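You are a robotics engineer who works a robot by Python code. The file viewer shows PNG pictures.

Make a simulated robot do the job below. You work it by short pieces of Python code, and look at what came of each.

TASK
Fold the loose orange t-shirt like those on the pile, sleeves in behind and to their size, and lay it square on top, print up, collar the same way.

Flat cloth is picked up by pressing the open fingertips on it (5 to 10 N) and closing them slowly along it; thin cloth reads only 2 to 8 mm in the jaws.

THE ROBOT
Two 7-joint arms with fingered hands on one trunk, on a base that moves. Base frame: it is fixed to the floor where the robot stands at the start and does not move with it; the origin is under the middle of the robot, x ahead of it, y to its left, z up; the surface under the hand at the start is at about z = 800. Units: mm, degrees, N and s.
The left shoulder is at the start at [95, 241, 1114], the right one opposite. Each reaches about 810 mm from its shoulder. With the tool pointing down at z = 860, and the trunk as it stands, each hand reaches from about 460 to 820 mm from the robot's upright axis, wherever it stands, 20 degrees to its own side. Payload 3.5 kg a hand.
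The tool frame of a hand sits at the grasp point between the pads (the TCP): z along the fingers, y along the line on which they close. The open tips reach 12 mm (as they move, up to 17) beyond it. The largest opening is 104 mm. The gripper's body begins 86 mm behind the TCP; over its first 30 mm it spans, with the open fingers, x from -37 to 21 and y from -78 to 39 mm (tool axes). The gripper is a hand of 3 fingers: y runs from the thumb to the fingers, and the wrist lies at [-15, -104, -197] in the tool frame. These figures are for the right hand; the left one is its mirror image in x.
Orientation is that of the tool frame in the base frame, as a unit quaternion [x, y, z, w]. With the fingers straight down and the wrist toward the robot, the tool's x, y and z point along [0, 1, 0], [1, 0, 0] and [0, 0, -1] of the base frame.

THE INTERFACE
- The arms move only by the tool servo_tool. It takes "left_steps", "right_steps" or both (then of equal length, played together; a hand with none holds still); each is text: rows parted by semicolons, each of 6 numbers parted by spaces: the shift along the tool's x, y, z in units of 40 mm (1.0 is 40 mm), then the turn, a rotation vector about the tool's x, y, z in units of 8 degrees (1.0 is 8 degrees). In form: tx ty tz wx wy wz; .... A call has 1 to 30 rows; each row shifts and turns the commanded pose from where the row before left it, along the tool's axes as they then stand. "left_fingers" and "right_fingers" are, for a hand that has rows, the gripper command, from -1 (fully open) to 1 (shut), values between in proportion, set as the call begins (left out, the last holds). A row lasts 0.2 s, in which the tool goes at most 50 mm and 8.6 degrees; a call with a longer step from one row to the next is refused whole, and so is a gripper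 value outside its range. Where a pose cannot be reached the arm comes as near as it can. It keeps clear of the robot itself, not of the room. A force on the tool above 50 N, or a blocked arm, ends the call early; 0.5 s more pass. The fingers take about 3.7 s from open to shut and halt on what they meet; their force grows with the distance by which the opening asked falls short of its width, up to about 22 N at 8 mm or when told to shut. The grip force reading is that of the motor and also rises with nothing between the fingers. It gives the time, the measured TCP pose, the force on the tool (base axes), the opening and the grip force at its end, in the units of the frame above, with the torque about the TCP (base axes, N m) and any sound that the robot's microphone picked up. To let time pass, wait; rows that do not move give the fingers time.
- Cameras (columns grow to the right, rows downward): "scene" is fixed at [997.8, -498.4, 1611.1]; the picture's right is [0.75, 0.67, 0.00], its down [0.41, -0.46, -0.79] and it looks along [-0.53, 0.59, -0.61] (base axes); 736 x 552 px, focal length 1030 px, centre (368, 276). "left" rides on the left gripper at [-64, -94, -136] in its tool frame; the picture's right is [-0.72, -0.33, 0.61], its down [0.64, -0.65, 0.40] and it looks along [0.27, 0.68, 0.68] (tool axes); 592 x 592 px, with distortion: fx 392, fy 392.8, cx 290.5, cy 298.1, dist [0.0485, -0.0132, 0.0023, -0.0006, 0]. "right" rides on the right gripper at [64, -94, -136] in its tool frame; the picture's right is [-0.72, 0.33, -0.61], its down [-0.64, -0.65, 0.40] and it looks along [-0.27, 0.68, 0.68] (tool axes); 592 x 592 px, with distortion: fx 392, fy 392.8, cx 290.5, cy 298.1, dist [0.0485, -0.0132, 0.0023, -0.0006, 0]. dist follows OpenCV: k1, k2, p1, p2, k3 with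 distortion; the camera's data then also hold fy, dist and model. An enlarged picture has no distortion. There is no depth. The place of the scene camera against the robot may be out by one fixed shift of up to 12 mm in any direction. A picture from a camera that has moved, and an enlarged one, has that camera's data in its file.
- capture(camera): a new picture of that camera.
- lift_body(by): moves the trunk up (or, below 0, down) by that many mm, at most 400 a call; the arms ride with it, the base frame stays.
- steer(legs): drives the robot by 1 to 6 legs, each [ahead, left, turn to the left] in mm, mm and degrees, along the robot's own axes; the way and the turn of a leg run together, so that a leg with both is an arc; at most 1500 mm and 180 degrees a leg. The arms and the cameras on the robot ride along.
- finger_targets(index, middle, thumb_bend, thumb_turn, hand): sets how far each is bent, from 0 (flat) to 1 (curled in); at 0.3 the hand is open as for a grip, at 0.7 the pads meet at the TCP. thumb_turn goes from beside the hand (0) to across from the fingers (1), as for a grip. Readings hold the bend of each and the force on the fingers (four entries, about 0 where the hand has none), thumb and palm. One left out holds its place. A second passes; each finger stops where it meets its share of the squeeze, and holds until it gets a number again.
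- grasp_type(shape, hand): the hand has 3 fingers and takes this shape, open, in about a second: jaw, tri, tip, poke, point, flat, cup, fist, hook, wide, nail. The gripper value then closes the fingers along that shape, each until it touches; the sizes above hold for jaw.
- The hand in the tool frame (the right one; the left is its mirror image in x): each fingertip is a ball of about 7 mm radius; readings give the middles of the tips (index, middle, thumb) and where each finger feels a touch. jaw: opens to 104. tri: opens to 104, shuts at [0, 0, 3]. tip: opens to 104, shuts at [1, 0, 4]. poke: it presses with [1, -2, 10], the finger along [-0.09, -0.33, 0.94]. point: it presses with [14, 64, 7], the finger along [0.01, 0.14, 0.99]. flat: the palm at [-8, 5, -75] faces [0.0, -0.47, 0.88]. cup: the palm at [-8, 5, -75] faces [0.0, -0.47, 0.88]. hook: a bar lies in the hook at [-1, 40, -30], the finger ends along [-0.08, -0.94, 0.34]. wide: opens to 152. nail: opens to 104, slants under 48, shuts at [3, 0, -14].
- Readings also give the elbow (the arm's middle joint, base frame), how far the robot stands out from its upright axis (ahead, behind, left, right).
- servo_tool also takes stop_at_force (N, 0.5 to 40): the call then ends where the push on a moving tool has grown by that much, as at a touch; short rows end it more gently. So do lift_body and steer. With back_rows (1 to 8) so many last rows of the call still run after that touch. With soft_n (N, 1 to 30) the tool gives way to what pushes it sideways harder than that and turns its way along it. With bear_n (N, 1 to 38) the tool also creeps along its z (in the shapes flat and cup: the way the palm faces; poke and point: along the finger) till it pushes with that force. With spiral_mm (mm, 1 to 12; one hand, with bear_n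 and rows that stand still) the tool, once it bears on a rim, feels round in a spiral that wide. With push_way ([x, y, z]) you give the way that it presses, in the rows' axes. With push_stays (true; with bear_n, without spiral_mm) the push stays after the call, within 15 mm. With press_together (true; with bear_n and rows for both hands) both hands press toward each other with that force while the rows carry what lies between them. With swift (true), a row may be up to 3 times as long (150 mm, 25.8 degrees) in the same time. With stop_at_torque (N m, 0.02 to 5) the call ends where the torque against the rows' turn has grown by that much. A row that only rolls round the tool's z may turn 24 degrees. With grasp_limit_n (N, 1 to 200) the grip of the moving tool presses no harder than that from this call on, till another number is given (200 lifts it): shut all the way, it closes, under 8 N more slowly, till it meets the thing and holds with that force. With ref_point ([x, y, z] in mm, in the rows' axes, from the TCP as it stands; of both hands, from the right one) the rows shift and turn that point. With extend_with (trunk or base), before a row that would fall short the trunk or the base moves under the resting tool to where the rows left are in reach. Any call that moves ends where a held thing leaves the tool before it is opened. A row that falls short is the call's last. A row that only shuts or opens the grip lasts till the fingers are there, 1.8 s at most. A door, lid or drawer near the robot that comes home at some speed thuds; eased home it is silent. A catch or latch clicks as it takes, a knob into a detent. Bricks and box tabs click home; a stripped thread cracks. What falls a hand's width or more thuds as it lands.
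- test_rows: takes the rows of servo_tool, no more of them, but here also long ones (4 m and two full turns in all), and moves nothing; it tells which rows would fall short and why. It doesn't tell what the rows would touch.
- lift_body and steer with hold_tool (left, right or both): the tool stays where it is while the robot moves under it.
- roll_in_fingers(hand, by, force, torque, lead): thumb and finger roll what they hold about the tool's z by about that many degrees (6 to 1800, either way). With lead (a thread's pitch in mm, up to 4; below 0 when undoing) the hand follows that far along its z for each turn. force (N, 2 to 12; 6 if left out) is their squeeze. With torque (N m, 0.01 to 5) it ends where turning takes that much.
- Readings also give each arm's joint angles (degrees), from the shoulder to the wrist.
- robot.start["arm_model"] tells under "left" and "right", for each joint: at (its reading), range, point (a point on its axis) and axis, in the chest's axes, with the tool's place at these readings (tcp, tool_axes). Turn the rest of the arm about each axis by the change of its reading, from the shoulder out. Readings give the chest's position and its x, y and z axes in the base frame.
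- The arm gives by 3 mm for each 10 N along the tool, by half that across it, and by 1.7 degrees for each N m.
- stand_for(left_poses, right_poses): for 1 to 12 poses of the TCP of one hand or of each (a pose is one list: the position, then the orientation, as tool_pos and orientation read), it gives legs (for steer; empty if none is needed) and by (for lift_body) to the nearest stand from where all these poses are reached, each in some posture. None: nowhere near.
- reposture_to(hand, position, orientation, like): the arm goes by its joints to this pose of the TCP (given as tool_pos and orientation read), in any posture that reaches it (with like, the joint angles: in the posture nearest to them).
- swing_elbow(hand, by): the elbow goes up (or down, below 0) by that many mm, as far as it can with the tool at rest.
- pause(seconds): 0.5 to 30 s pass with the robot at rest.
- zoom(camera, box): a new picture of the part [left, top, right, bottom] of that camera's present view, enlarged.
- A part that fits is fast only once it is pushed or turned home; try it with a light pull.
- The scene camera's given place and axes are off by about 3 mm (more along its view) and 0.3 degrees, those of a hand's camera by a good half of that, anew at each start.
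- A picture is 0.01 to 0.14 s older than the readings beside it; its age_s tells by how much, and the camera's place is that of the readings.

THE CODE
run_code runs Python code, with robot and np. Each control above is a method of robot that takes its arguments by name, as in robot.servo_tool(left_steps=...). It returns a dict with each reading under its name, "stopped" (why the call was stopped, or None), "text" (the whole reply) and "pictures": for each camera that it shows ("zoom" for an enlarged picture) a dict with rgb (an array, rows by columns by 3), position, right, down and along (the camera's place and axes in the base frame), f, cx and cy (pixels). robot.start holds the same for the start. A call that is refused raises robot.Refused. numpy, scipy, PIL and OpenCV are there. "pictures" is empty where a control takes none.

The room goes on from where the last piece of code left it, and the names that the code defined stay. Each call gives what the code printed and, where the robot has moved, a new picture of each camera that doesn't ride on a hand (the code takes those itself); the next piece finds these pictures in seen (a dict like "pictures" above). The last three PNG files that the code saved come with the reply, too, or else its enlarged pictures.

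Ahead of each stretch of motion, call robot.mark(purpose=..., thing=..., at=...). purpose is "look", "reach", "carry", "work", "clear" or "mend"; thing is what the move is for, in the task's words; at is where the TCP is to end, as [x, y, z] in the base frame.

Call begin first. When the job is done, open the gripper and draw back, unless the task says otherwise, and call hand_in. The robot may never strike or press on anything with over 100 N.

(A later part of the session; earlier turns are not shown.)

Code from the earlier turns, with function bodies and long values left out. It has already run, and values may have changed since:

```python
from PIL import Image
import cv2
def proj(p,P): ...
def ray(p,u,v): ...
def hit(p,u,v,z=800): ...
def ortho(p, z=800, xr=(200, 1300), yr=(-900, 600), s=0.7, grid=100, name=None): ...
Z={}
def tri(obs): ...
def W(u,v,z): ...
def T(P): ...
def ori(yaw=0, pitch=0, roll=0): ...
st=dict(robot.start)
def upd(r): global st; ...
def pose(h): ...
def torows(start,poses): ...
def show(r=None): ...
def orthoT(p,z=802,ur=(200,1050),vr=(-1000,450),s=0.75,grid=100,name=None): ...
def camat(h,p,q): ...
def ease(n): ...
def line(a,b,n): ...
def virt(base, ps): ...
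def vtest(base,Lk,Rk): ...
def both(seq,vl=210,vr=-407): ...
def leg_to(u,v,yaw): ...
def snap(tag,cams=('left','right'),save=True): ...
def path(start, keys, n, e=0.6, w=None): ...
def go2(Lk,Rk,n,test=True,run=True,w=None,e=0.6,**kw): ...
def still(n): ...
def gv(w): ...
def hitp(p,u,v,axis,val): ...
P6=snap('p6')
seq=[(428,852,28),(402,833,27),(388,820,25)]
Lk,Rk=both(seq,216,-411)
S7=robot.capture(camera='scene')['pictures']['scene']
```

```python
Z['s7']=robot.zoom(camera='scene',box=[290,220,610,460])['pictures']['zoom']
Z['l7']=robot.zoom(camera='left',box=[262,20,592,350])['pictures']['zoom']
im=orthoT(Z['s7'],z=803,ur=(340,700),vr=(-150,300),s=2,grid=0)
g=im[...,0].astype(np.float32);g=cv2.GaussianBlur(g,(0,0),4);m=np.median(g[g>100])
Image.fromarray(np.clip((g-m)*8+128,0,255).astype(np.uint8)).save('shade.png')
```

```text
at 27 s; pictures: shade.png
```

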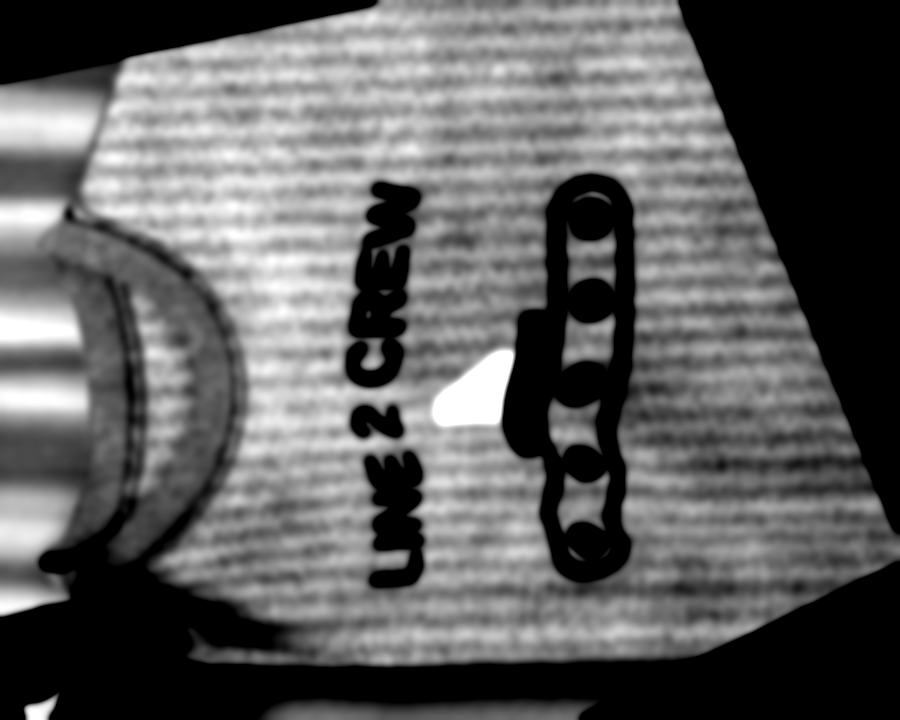

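```python
Image.fromarray(Z['s7']['rgb']).save('a.png');Image.fromarray(Z['l7']['rgb']).save('b.png')
```

```text
at 27 s; pictures: a.png, b.png
```

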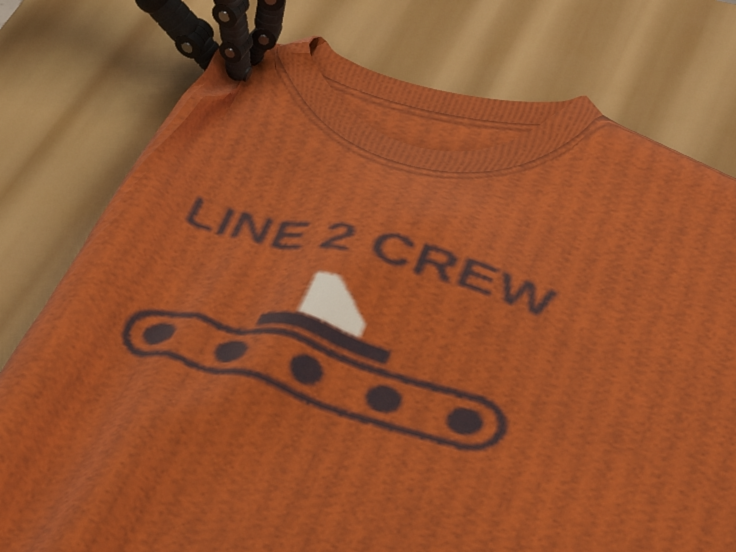

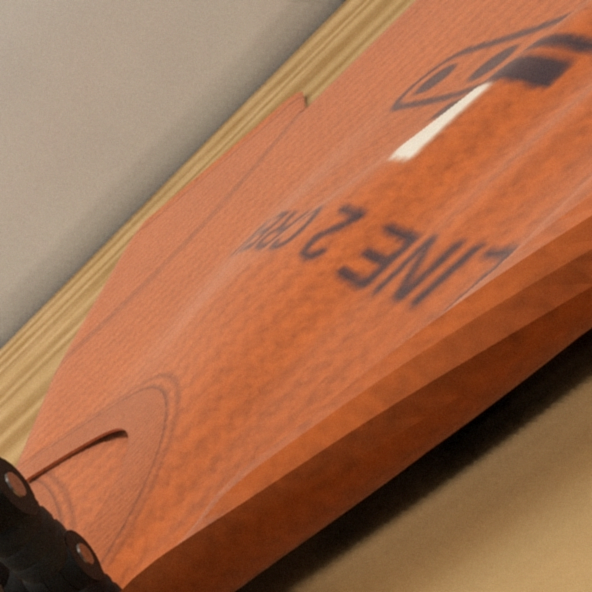

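```python
for n,s,l in [('white tip',(323,272),(399,159)),('2',(335,237),(337,228)),('E',(295,236),(378,253)),('N',(260,229),(420,275)),('C',(390,248),(295,234)),('dot5',(463,421),(438,80))]:
    X,res=tri([(Z['s7'],*s),(Z['l7'],*l)]);print(n,T(X).round(0),np.round(res,1))
```

```text
white tip [497.  63. 820.] [0.1 0.1]
2 [493.  92. 819.] [0.8 0.8]
E [471.  92. 812.] [1.1 1.1]
N [450.  94. 807.] [2.3 2.3]
C [522.  96. 818.] [0. 0.]
dot5 [590.   2. 805.] [0.4 0.4]
at 27 s; pictures: none, as the robot has not moved
```

```python
seq=[(425,915,20),(505,1005,10),(580,1042,2),(622,1045,0)]
Lk,Rk=both(seq,216,-411)
robot.mark(purpose='mend',thing='the near sleeve of the t-shirt, buckled under the body',at=Lk[-1][0].round(0).tolist())
r=go2(Lk,Rk,13)
P8=snap('p8')
print('sleeve top edge',[hitp(P8['left'],591,403,0,u).round(0) for u in (590,600,620)])
```

```text
t 30.0 stopped: None
left uvz [ 621.7  216.8 1044.1] ypr [ 0.   0.1 -0.3] F(uvz) [ 0.1 -1.5 -0.6] w 0.0 g 21.3 q [93.8, 34.7, -44.3, 66.7, 51.5, -88.3, 17.9] elb [ 285.  297. 1098.]
right uvz [ 622.6 -410.8 1042.4] ypr [ 0.1 -0.4  0.4] F(uvz) [-0.1  0.8 -0.4] w 0.0 g 21.5 q [112.8, 40.8, -83.6, 65.3, 76.8, -72.2, 25.5] elb [ 265. -515. 1164.]
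base [-72.  -94.8] -0.4 chest [   4.  -98. 1119.] out [740.0, 240.0, 470.0, 480.0] [-213.0, 541.0]
sleeve top edge [array([590., 129., 897.]), array([600., 125., 852.]), array([620., 117., 762.])]
at 30 s; pictures: scene, p8.png
```

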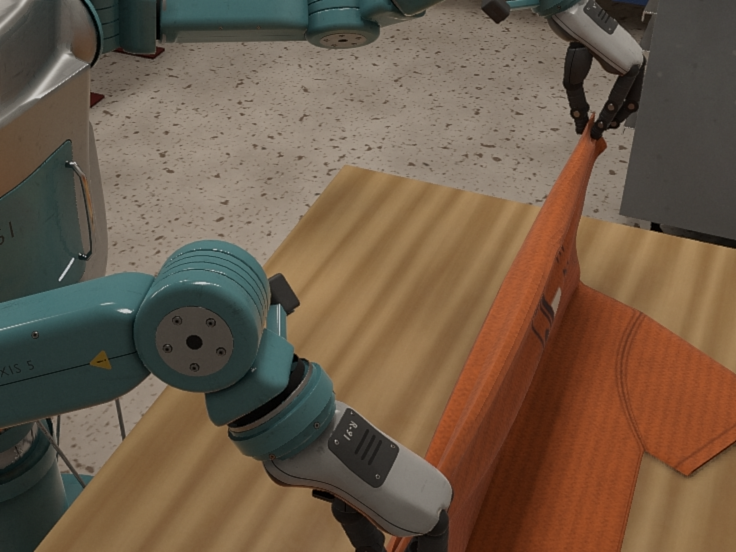

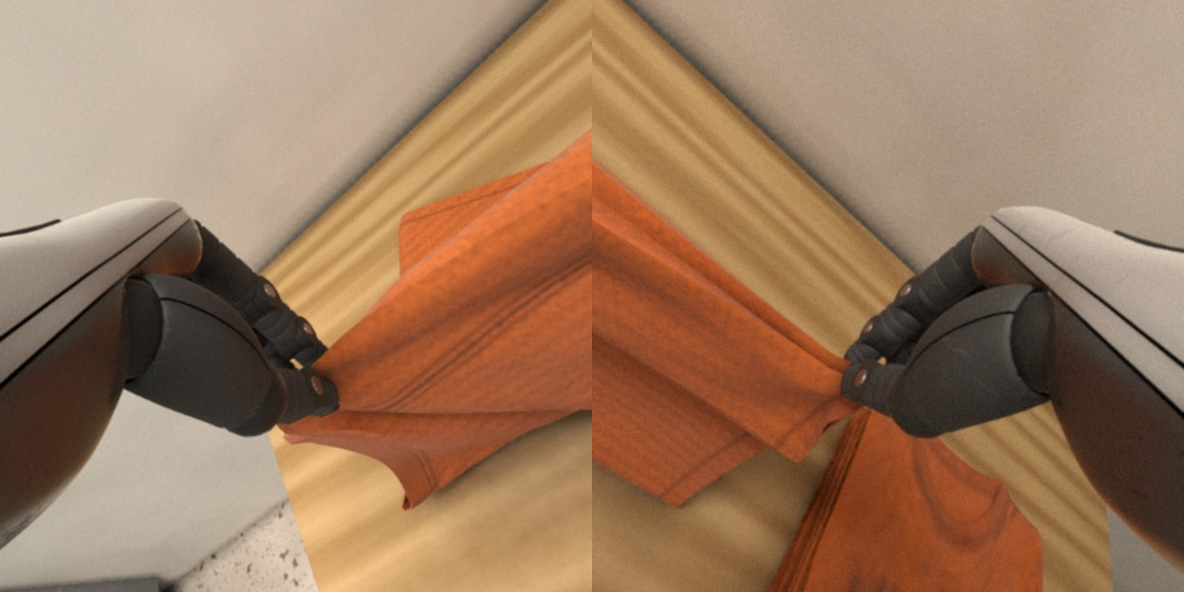

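```python
print('belly hem',T(hit(P8['right'],84,505,815)).round(0),'belly collar',T(hit(P8['left'],408,510,815)).round(0),T(hit(P8['left'],530,431,815)).round(0))
print('sleeve edge',[hitp(P8['left'],591,409,0,u).round(0) for u in (590,600,610)])
z=robot.zoom(camera='left',box=[400,320,592,512])
z=robot.zoom(camera='right',box=[0,240,290,530])
rowsD=[(577,1033,3),(533,1013,7),(495,984,12),(463,950,17),(436,916,21),(414,888,22)]
rowsE=[(390,864,20),(368,843,17),(354,829,14),(348,820,12)]
Lk,Rk=both(rowsD+rowsE,216,-411)
print(robot.test_rows(left_steps=torows(pose('left'),Lk),right_steps=torows(pose('right'),Rk))['text'])
```

```text
belly hem [ 583. -414.  815.] belly collar [611. 286. 815.] [613. 167. 815.]
sleeve edge [array([590., 130., 886.]), array([600., 127., 839.]), array([610., 123., 792.])]
every row is in reach
left fingertips at the last pose, as now bent (base frame): [[261.0, 317.0, 818.0], [255.0, 333.0, 818.0], [245.0, 317.0, 815.0]]
right fingertips at the last pose, as now bent (base frame): [[473.0, -263.0, 817.0], [473.0, -281.0, 817.0], [464.0, -270.0, 817.0]]
at 31 s; pictures: scene, 076_zoom.png, 077_zoom.png
```

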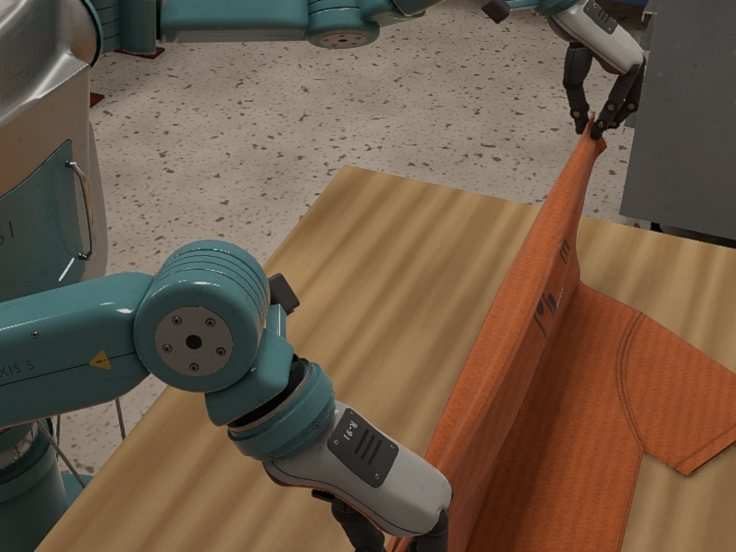

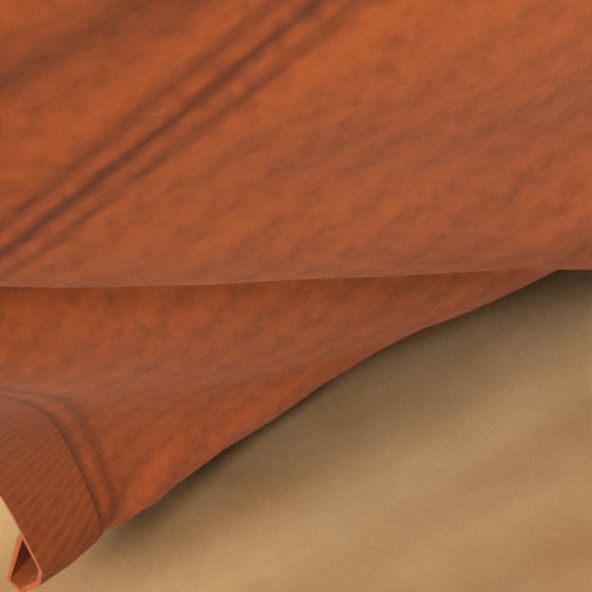

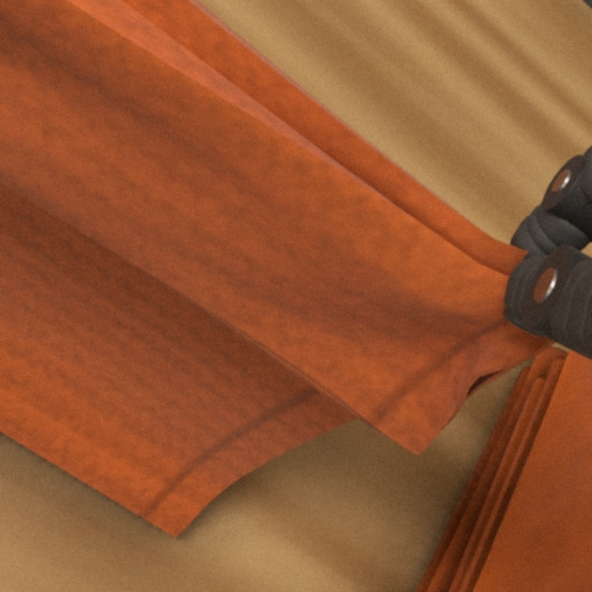

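```python
Lk,Rk=both(rowsD,216,-411)
robot.mark(purpose='work',thing='fold the near side and sleeve of the t-shirt in behind',at=W(348,216,820).round(0).tolist())
r=robot.servo_tool(left_steps=torows(pose('left'),Lk),right_steps=torows(pose('right'),Rk));show(r)
P9=snap('p9')
```

```text
t 32.9 stopped: None
left uvz [413.9 216.4 888.4] ypr [ 0.1 22.1  0. ] F(uvz) [-0.1  0.1  0.7] w 0.0 g 22.0 q [30.9, 84.0, -37.9, 140.7, 14.2, -56.6, 77.3] elb [  62.  441. 1076.]
right uvz [ 414.2 -411.7  887.9] ypr [-0.3 22.1 -0.1] F(uvz) [0.6 1.  0.5] w 0.0 g 21.3 q [85.3, 85.3, -94.3, 140.5, 11.9, -55.9, 83.6] elb [  72. -637. 1098.]
base [-71.9 -94.9] -0.4 chest [   4.  -98. 1120.] out [520.0, 240.0, 610.0, 600.0] [-213.0, 541.0]
at 33 s; pictures: scene, p9.png
```

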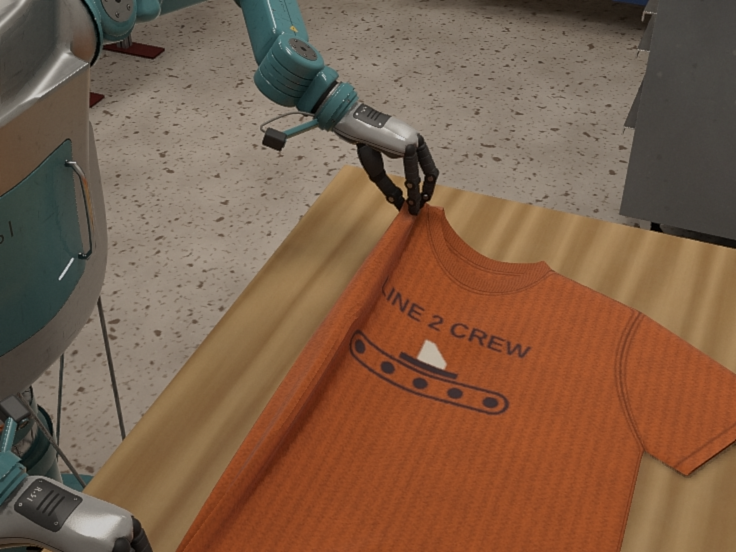

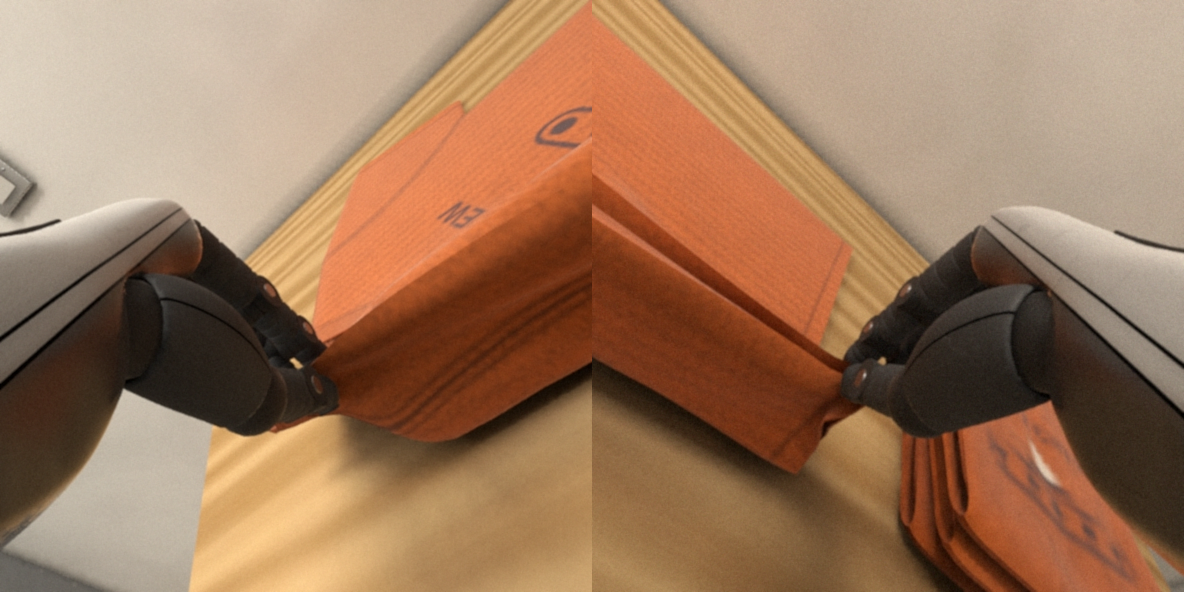

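```python
print('hem flap corner',hitp(P9['right'],204,473,1,-425).round(0),T(hit(P9['right'],204,473,802)).round(0))
Lk,Rk=both([(398,870,21),(380,855,19),(364,841,16),(353,829,13),(348,820,12)],216,-411)
a=dict(left_steps=torows(pose('left'),Lk),right_steps=torows(pose('right'),Rk))
t=robot.test_rows(**a)['text'];print(t[:200])
if 'short' not in t:
    r=robot.servo_tool(**a);show(r)
P10=snap('p10')
S10=robot.capture(camera='scene')['pictures']['scene']
orthoT(S10,z=806,ur=(200,950),vr=(-400,400),s=1.0,grid=50,name='o10.png');
```

```text
hem flap corner [ 409. -425.  822.] [ 426. -435.  802.]
every row is in reach
left fingertips at the last pose, as now bent (base frame): [[261.0, 316.0, 817.0], [256.0, 334.0, 818.0], [245.0, 317.0, 814.0]]
right fingertips at the last pose, as now bent (
t 34.8 stopped: None
left uvz [347.4 216.6 820.2] ypr [-0.1 12.1 -0. ] F(uvz) [ 0.5 -0.7  1. ] w 0.0 g 22.2 q [21.9, 88.5, -44.1, 143.7, 8.2, -55.2, 84.2] elb [  50.  443. 1091.]
right uvz [ 348.2 -411.8  821.3] ypr [ 0.3 12.   0. ] F(uvz) [1.5 0.9 2.5] w 0.0 g 21.7 q [77.0, 88.2, -99.1, 143.5, 8.4, -55.2, 85.2] elb [  55. -639. 1095.]
base [-72.  -94.8] -0.4 chest [   4.  -98. 1120.] out [460.0, 240.0, 610.0, 600.0] [-213.0, 541.0]
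at 35 s; pictures: scene, p10.png, o10.png
```

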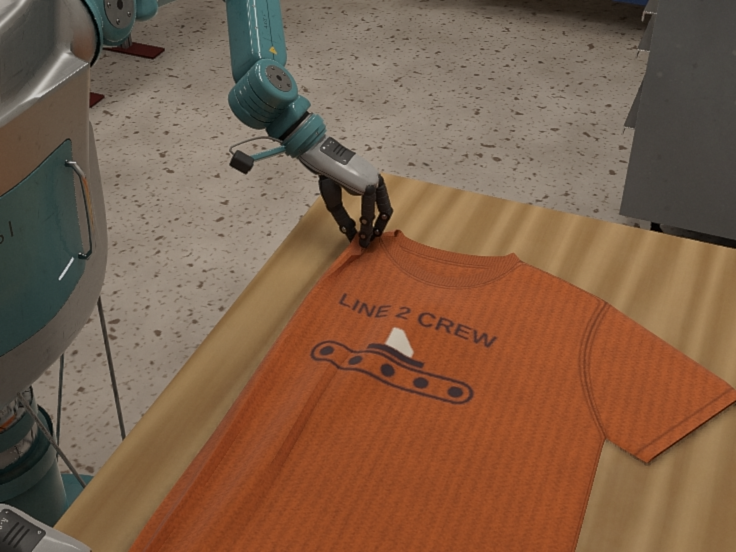

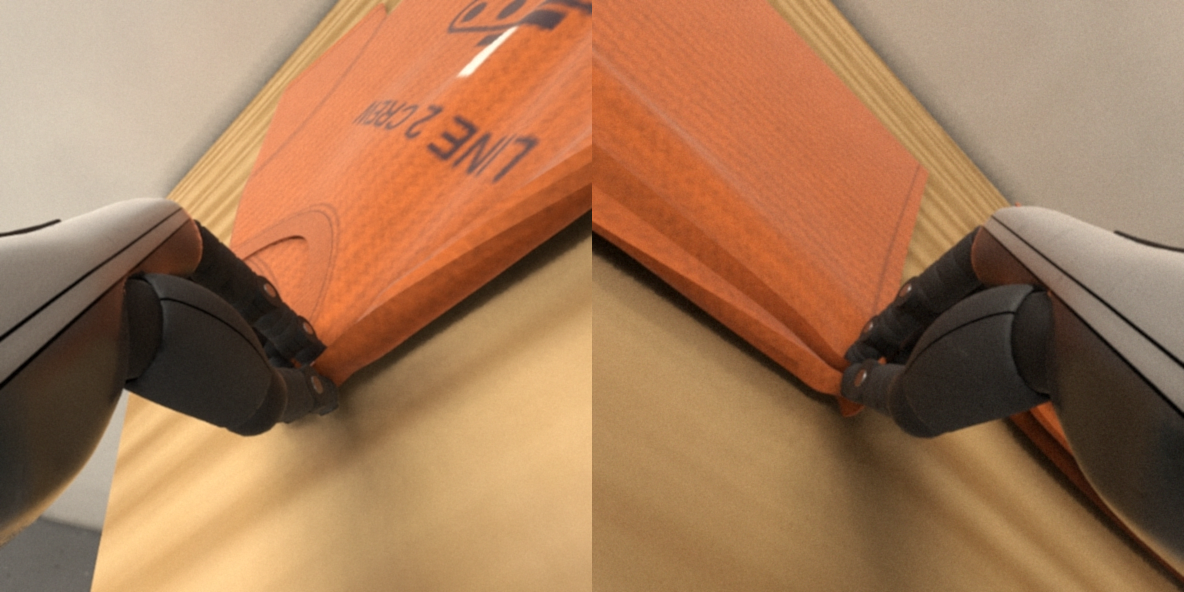

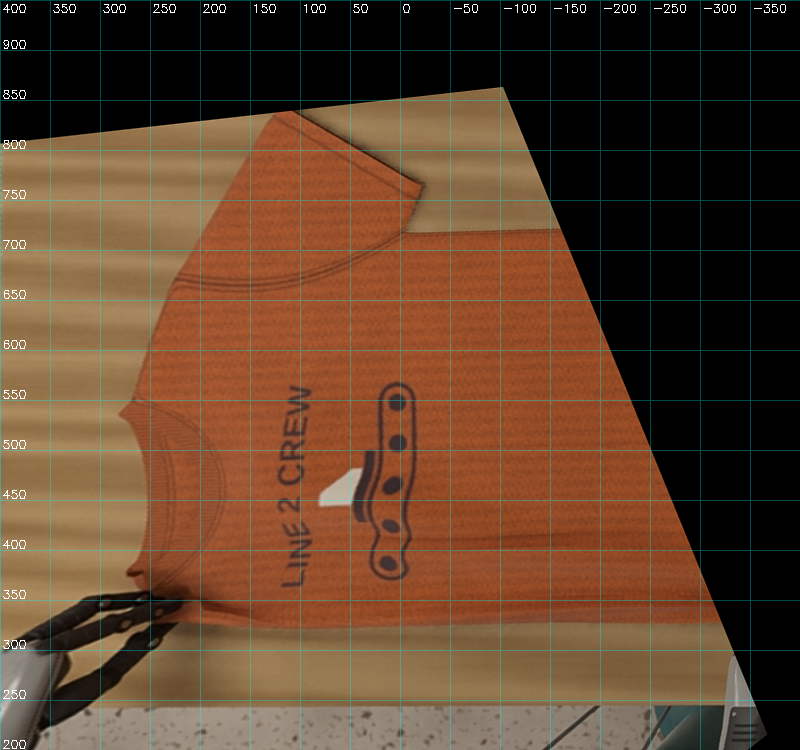

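```python
Z['s10']=robot.zoom(camera='scene',box=[300,275,500,425])['pictures']['zoom']
Z['l10']=robot.zoom(camera='left',box=[345,0,560,215])['pictures']['zoom']
Z['r10']=robot.zoom(camera='right',box=[0,80,360,440])['pictures']['zoom']
```

```text
at 35 s; pictures: 090_zoom.png, 091_zoom.png, 092_zoom.png
```

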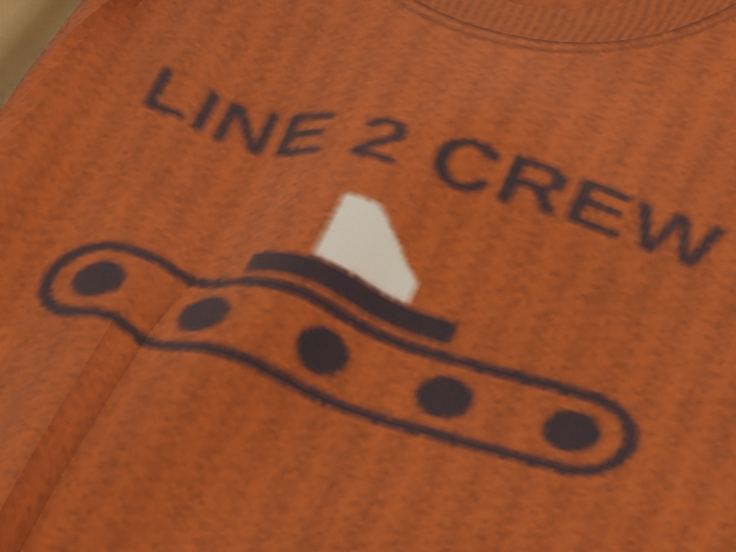

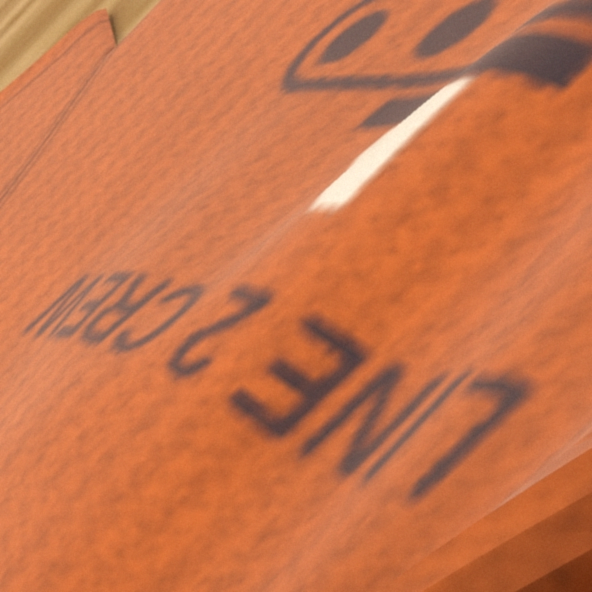

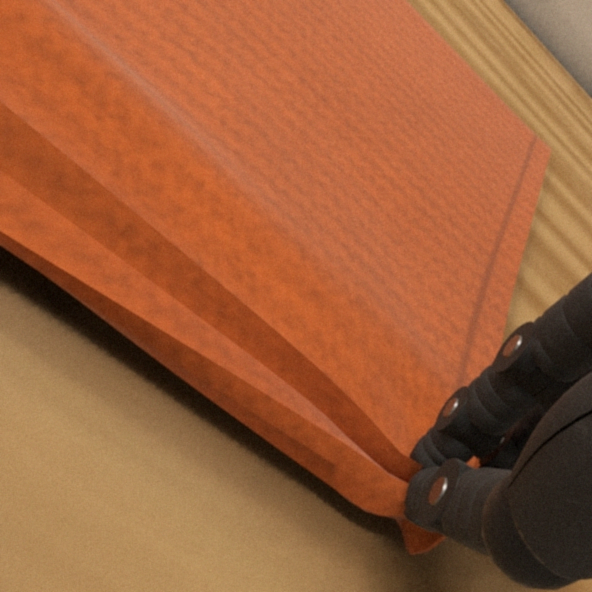

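```python
for n,s,l in [('L top',(168,70),(415,493)),('L corner',(148,103),(524,385)),('I top',(213,89),(366,478)),('N top r',(274,115),(305,454)),('E top l',(297,116),(281,430)),('E top r',(335,115),(236,394)),('E bot r',(321,147),(308,324)),('2 bot l',(353,151),(268,297)),('2 bot r',(392,158),(234,290)),('R top l',(522,159),(110,343)),('E2 top l',(593,191),(73,336)),('W top r',(721,229),(27,332)),('W bot r',(694,264),(80,279)),('white tip',(347,194),(335,207)),('dot5',(572,430),(355,36)),('dot4',(444,397),(455,28)),('bar end',(455,326),(362,125))]:
    X,res=tri([(Z['s10'],*s),(Z['l10'],*l)]);print(n,T(X).round(1),np.round(res[0],1))
```

```text
L top [371.7 104.7 817. ] 0.3
L corner [373.   84.8 818.2] 0.4
I top [387.7 104.8 813.4] 0.7
N top r [410.1 104.4 809.6] 0.4
E top l [418.4 103.7 811.9] 0.8
E top r [431.8 103.5 816.5] 0.9
E bot r [433.4  86.1 816.4] 1.2
2 bot l [445.4  85.3 819.7] 0.5
2 bot r [458.4  86.3 819.8] 0.8
R top l [495.8 105.7 815. ] 1.9
E2 top l [521.4 106.2 811. ] 0.1
W top r [563.6 109.5 805.2] 0.7
W bot r [560.8  89.5 806. ] 0.4
white tip [451.8  64.3 820.4] 0.0
dot5 [548.1   3.8 804.7] 0.6
dot4 [507.4   3.  804.9] 0.2
bar end [500.3  32.4 806.9] 0.3
at 35 s; pictures: none, as the robot has not moved
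```

```python
robot.mark(purpose='clear',thing='the near fold of the t-shirt',at=W(346,216,840).round(0).tolist())
Lk,Rk=both([(346,828,8),(345,838,3)],216,-411)
r=go2(Lk,Rk,8,left_fingers=gv(62),right_fingers=gv(62),e=0.2)
robot.mark(purpose='reach',thing='the t-shirt, far fold line at shoulder and hem',at=W(500,214,930).round(0).tolist())
Lk,Rk=both([(365,885,0),(430,925,0),(500,930,0)],214,-405)
r=go2(Lk,Rk,7)
P11=snap('p11')
S11=robot.capture(camera='scene')['pictures']['scene']
orthoT(S11,z=806,ur=(200,950),vr=(-400,400),s=1.0,grid=50,name='o11.png');
a=orthoT(P11['left'],z=804,ur=(300,900),vr=(-100,350),s=1.2,grid=50);b=orthoT(P11['right'],z=804,ur=(300,900),vr=(-600,-150),s=1.2,grid=50)
Image.fromarray(np.hstack([a,b])).save('o11b.png')
```

```text
t 37.0 stopped: None
left uvz [345.6 216.1 838.7] ypr [0.  2.7 0.1] F(uvz) [-0.3 -0.1 -0.2] w 59.8 g 0.1 q [29.2, 86.6, -38.3, 142.6, 33.7, -61.0, 69.0] elb [  57.  443. 1088.]
right uvz [ 344.8 -411.3  836.9] ypr [ 0.3  3.  -0. ] F(uvz) [ 0.2 -0.2 -0.4] w 60.9 g 0.0 q [82.6, 87.3, -93.5, 142.6, 32.1, -59.2, 72.2] elb [  62. -639. 1099.]
base [-72.  -94.8] -0.4 chest [   4.  -98. 1120.] out [480.0, 240.0, 610.0, 600.0] [-213.0, 541.0]
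t 38.9 stopped: None
left uvz [499.1 213.2 929.9] ypr [-0.1 -0.2 -0.3] F(uvz) [ 0.  -0.2 -0.3] w 59.8 g 0.1 q [64.2, 55.3, -37.7, 109.7, 52.5, -85.7, 37.5] elb [ 186.  380. 1018.]
right uvz [ 500.2 -405.2  930.1] ypr [-0.2 -0.  -0.2] F(uvz) [-0.3 -0.1 -0.1] w 60.9 g 0.1 q [102.5, 64.0, -88.0, 109.6, 63.1, -67.1, 50.9] elb [ 181. -598. 1116.]
base [-72.  -94.8] -0.4 chest [   4.  -98. 1118.] out [640.0, 240.0, 560.0, 560.0] [-213.0, 541.0]
at 39 s; pictures: scene, p11.png, o11.png, o11b.png
```

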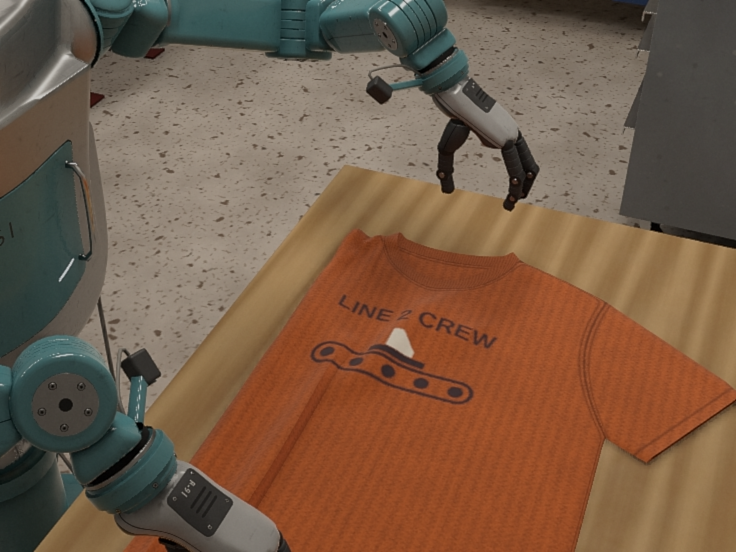

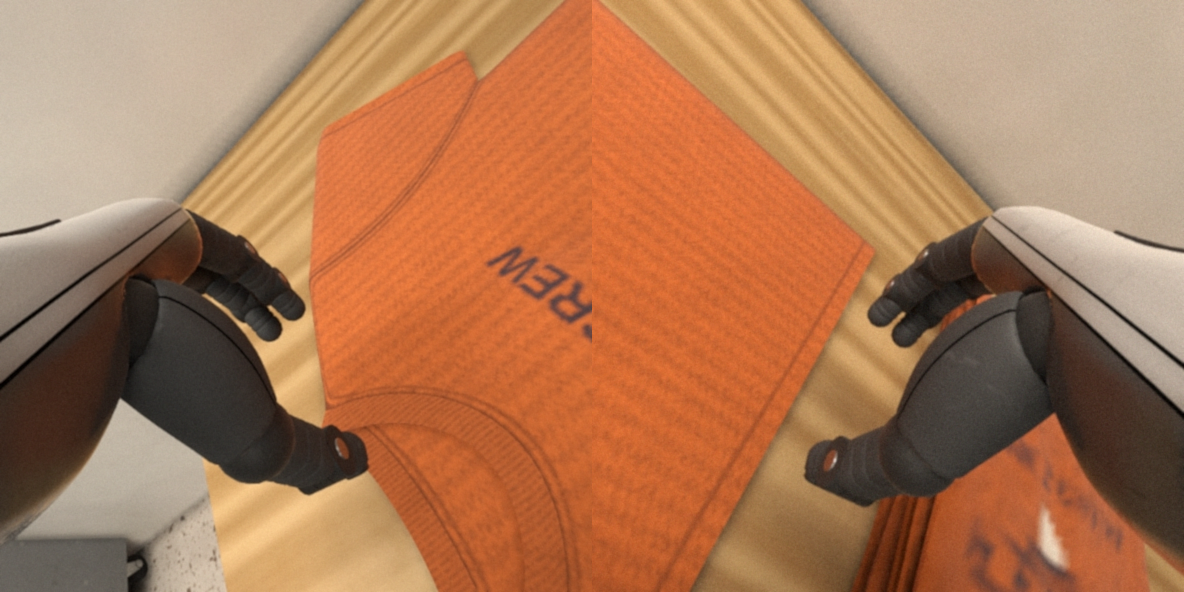

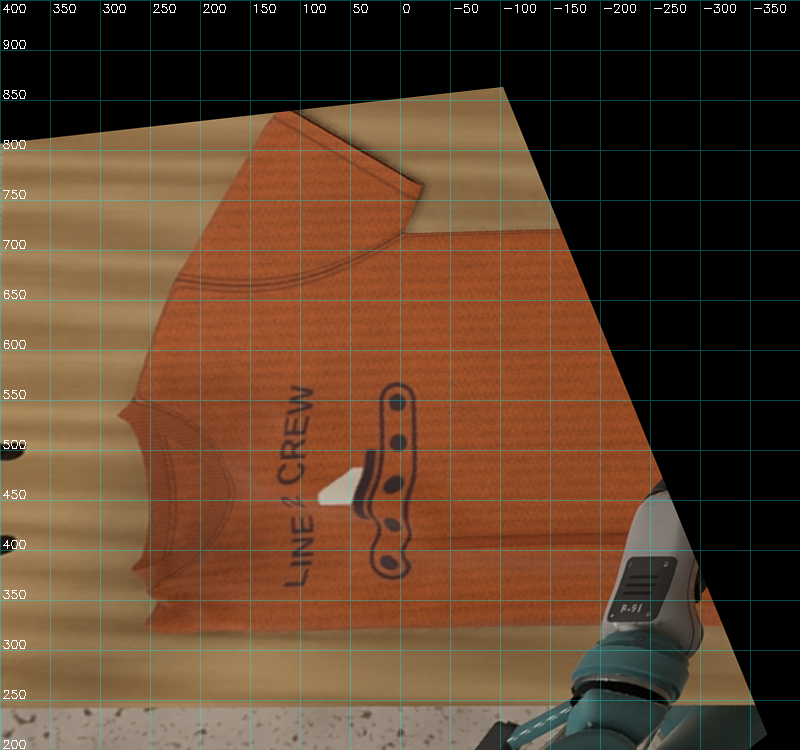

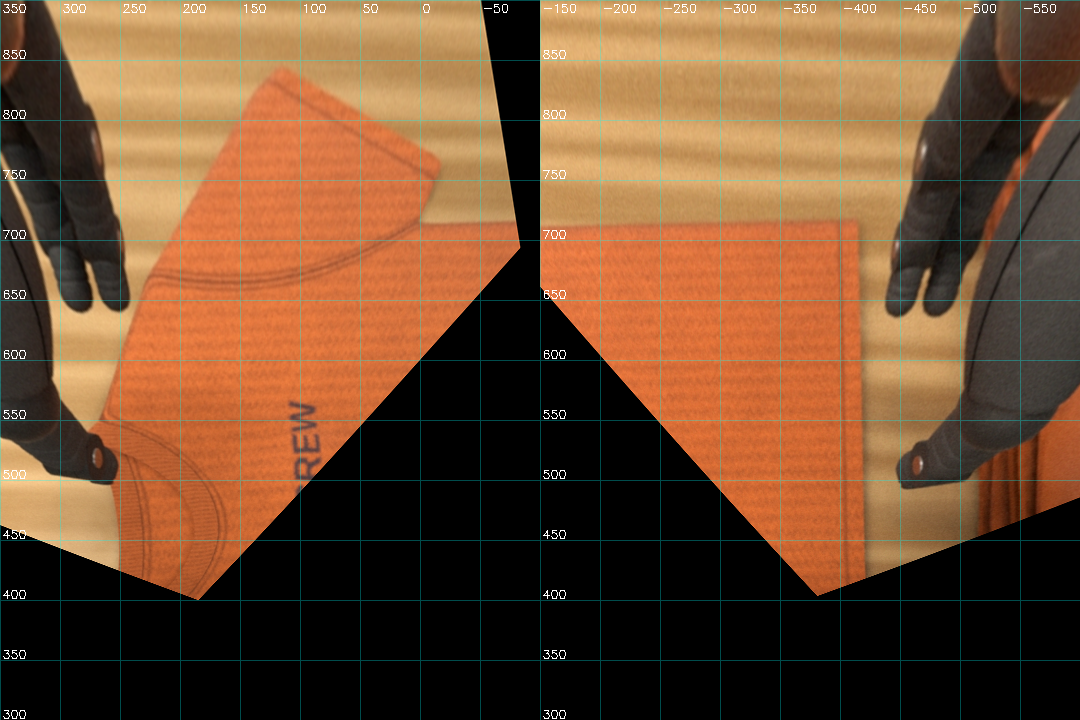

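```python
robot.mark(purpose='reach',thing='the t-shirt, far fold line at shoulder and hem',at=W(599,212,813).round(0).tolist())
r=go2([(W(585,212,880),ori()),(W(599,212,818),ori())],[(W(593,-396,880),ori()),(W(608,-395,818),ori())],8)
r=robot.servo_tool(left_steps=still(6),right_steps=still(6),bear_n=7);show(r)
if min(st['left_force'][2],st['right_force'][2])>5:
    r=robot.servo_tool(left_steps=still(12),right_steps=still(12),bear_n=7,left_fingers=1,right_fingers=1);show(r)
P12=snap('p12')
```

```text
t 40.9 stopped: None
left uvz [599.5 213.1 817.8] ypr [0.  0.1 0.3] F(uvz) [ 0.3 -0.6  0.2] w 59.8 g 0.1 q [64.9, 39.7, -45.8, 77.7, 42.6, -66.4, 26.1] elb [232. 319. 982.]
right uvz [ 607.8 -395.2  817.6] ypr [-0.2 -0.  -0.2] F(uvz) [0.2 0.  0.4] w 60.9 g 0.0 q [90.9, 44.0, -90.8, 75.1, 59.8, -49.7, 42.7] elb [ 256. -528. 1067.]
base [-72.  -94.8] -0.4 chest [   4.  -98. 1118.] out [750.0, 240.0, 490.0, 490.0] [-213.0, 541.0]
t 42.7 stopped: None
left uvz [599.6 212.9 812.9] ypr [0.  0.4 0.3] F(uvz) [-0.8  0.6  6.8] w 60.9 g 0.1 q [64.2, 39.5, -45.8, 77.2, 42.1, -65.4, 26.1] elb [232. 318. 979.]
right uvz [ 608.2 -395.4  812.5] ypr [-0.3  0.2 -0. ] F(uvz) [-0.5 -0.6  7.5] w 63.6 g 0.0 q [90.1, 43.6, -90.6, 74.2, 59.3, -49.0, 42.8] elb [ 256. -526. 1064.]
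base [-72.  -94.8] -0.4 chest [   3.  -98. 1118.] out [750.0, 240.0, 490.0, 490.0] [-213.0, 541.0]
t 48.0 stopped: None
left uvz [600.  212.7 813.3] ypr [0.  0.3 0.4] F(uvz) [-2.1  0.2  7.2] w 0.0 g 22.5 q [64.4, 39.3, -45.7, 76.9, 42.2, -65.5, 25.9] elb [233. 316. 979.]
right uvz [ 608.2 -394.7  812.4] ypr [-0.3  0.3  0.1] F(uvz) [-0.7 -0.2  7.3] w 0.0 g 22.3 q [90.0, 43.5, -90.5, 74.3, 59.2, -49.0, 42.9] elb [ 256. -526. 1064.]
base [-72.  -94.8] -0.4 chest [   3.  -98. 1118.] out [720.0, 240.0, 490.0, 490.0] [-213.0, 541.0]
at 48 s; pictures: scene, p12.png
```

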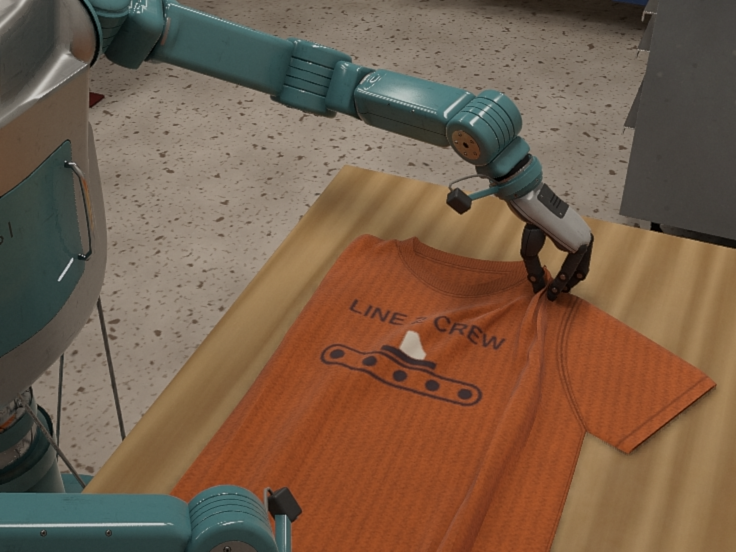

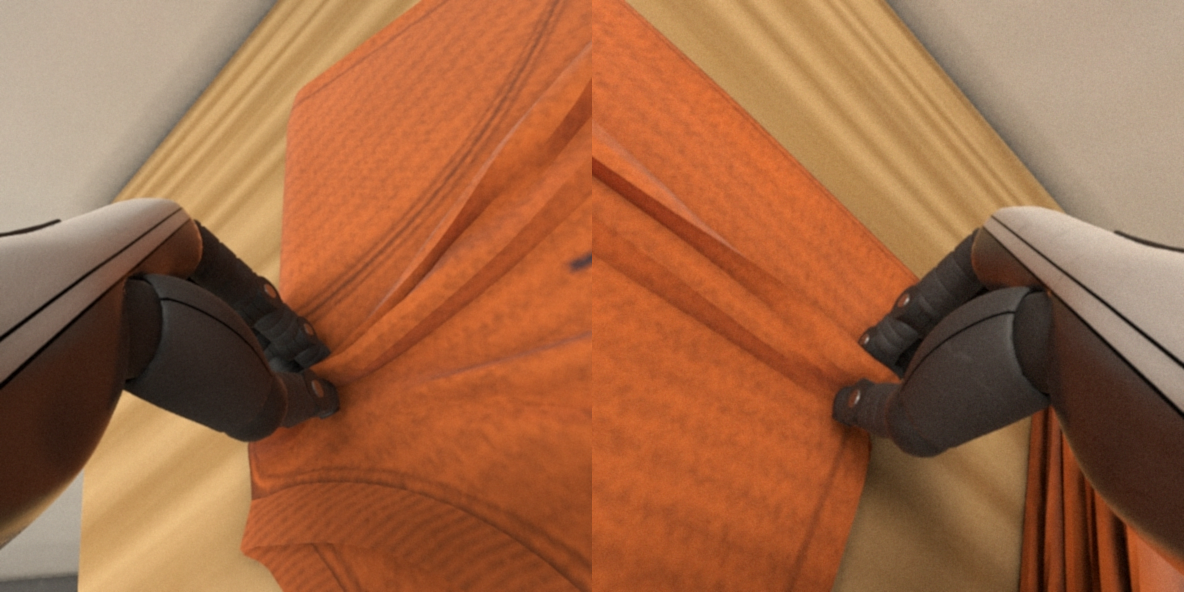

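```python
S12=robot.capture(camera='scene')['pictures']['scene']
print('near edge',[T(hit(S12,*uv,812)).round(0) for uv in [(355,238),(305,306),(240,400),(175,490)]])
def both2(seq,vl,vr,du=8):
    return [(W(u,vl,z),ori(0,p)) for u,z,p in seq],[(W(u+du,vr,z),ori(0,p)) for u,z,p in seq]
Lk,Rk=both2([(562,878,0),(505,945,0),(440,1003,0),(388,1037,0),(360,1047,0)],216,-400)
robot.mark(purpose='work',thing='fold the far side and sleeve of the t-shirt in behind',at=Lk[-1][0].round(0).tolist())
r=go2(Lk,Rk,16)
P13=snap('p13')
```

```text
near edge [array([334., 226., 812.]), array([332.,  70., 812.]), array([ 335., -104.,  812.]), array([ 335., -242.,  812.])]
t 51.8 stopped: None
left uvz [ 360.2  216.2 1042.5] ypr [ 0.  -0.  -0.2] F(uvz) [ 0.7 -1.3 -0.4] w 0.0 g 21.7 q [69.9, 71.7, -22.5, 134.6, 77.4, -101.4, 50.4] elb [ 128.  425. 1082.]
right uvz [ 369.3 -401.9 1043.2] ypr [ 0.2 -0.2 -0.1] F(uvz) [ 0.4  1.5 -0.6] w 0.0 g 22.1 q [114.6, 77.5, -73.8, 133.2, 81.1, -88.0, 54.7] elb [ 110. -627. 1143.]
base [-72.  -94.8] -0.4 chest [   4.  -98. 1119.] out [480.0, 240.0, 600.0, 600.0] [-213.0, 541.0]
at 52 s; pictures: scene, p13.png
```

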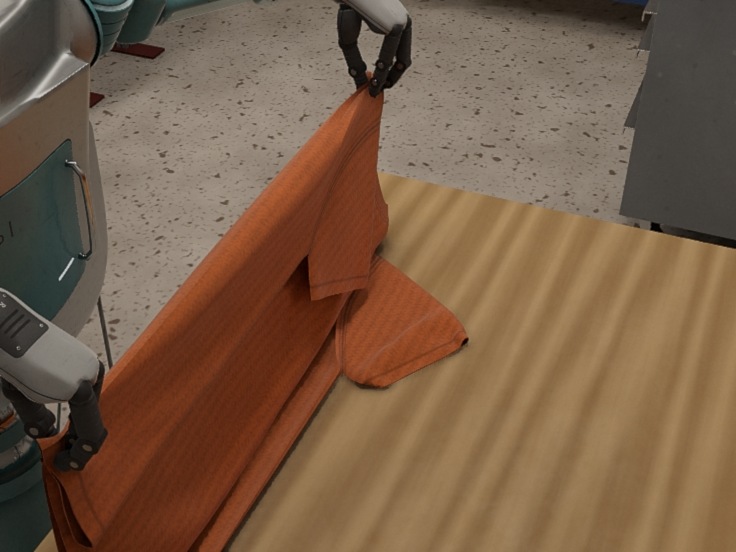

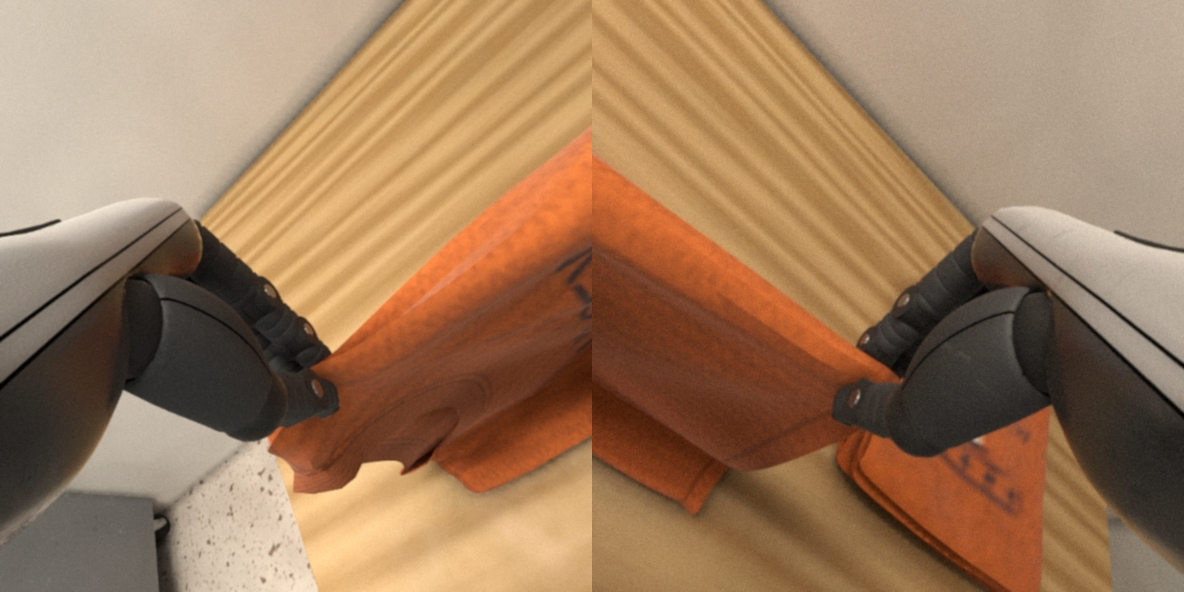

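```python
S13=robot.capture(camera='scene')['pictures']['scene']
print('near fold left',[T(hit(P13['left'],*uv,810)).round(0) for uv in [(478,491),(591,436)]])
print('near fold right',[T(hit(P13['right'],*uv,810)).round(0) for uv in [(101,515),(0,457)]])
print('near flap edge',[T(hit(S13,*uv,805)).round(0) for uv in [(466,341),(386,386),(341,372),(285,462),(228,549)]])
Z['s13']=robot.zoom(camera='scene',box=[240,200,500,420])['pictures']['zoom']
z=robot.zoom(camera='scene',box=[0,330,330,552])
z=robot.zoom(camera='right',box=[0,330,240,570])
```

```text
near fold left [array([335., 227., 810.]), array([330., 137., 810.])]
near fold right [array([ 330., -424.,  810.]), array([ 330., -339.,  810.])]
near flap edge [array([533.,  91., 805.]), array([473., -16., 805.]), array([417., -14., 805.]), array([ 417., -162.,  805.]), array([ 415., -282.,  805.])]
at 53 s; pictures: 115_zoom.png, 116_zoom.png, 117_zoom.png
```

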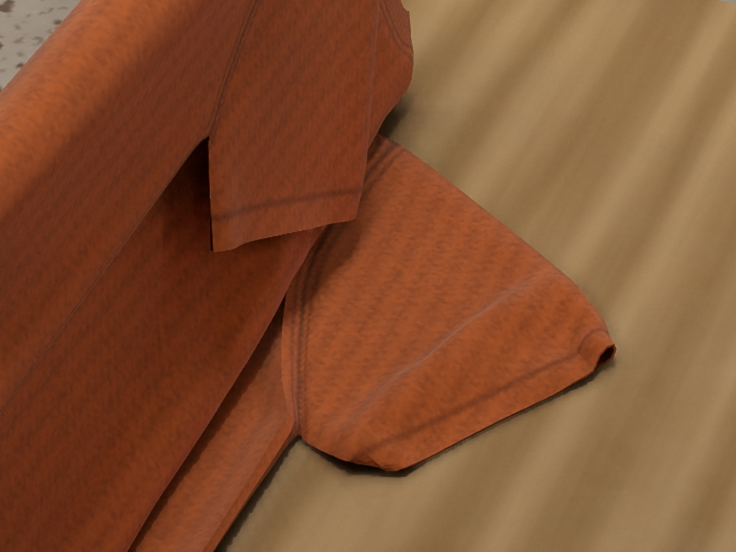

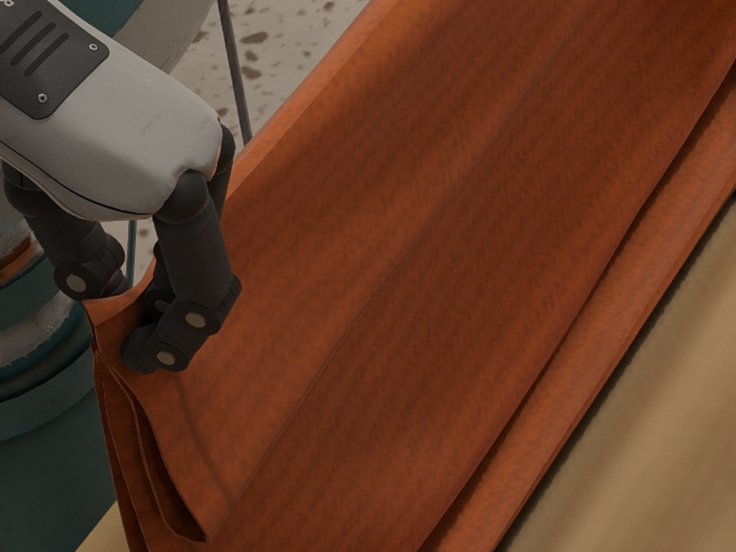

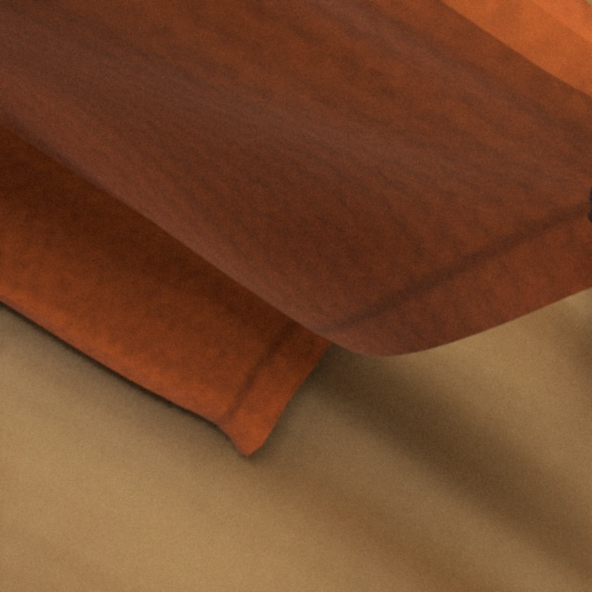

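```python
for v in (95,105,115): print('tip',hitp(Z['s13'],356,218,1,v).round(0))
for v in (-30,-17,-5): print('corner',hitp(Z['s13'],213,250,1,v).round(0))
for v in (-10,0,10): print('armpit',hitp(Z['s13'],209,138,1,v).round(0))
print('belly',[hitp(Z['s13'],*uv,2,818).round(0) for uv in [(283,305),(130,548),(370,140)]])
print('hem flap corner',[hitp(S13,93,546,1,v).round(0) for v in (-410,-420,-430)])
seqF=[(400,1030,-1),(438,1006,-4),(472,976,-9),(502,943,-15),(528,910,-21),(550,880,-26),(570,852,-28),(584,832,-28),(590,822,-28)]
Lk,Rk=both2(seqF,216,-401)
print(robot.test_rows(left_steps=torows(pose('left'),Lk),right_steps=torows(pose('right'),Rk))['text'])
```

```text
tip [402.  95. 845.]
tip [398. 105. 836.]
tip [394. 115. 828.]
corner [387. -30. 914.]
corner [381. -17. 902.]
corner [375.  -5. 891.]
armpit [378. -10. 957.]
armpit [373.  -0. 949.]
armpit [368.  10. 941.]
belly [array([382.,  51., 818.]), array([ 386., -120.,  818.]), array([371., 189., 818.])]
hem flap corner [array([ 377., -410.,  945.]), array([ 387., -420.,  962.]), array([ 397., -430.,  979.])]
every row is in reach
left fingertips at the last pose, as now bent (base frame): [[485.0, 397.0, 818.0], [481.0, 411.0, 817.0], [471.0, 398.0, 825.0]]
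right fingertips at the last pose, as now bent (base frame): [[695.0, -171.0, 819.0], [699.0, -184.0, 818.0], [684.0, -181.0, 826.0]]
at 53 s; pictures: scene
```

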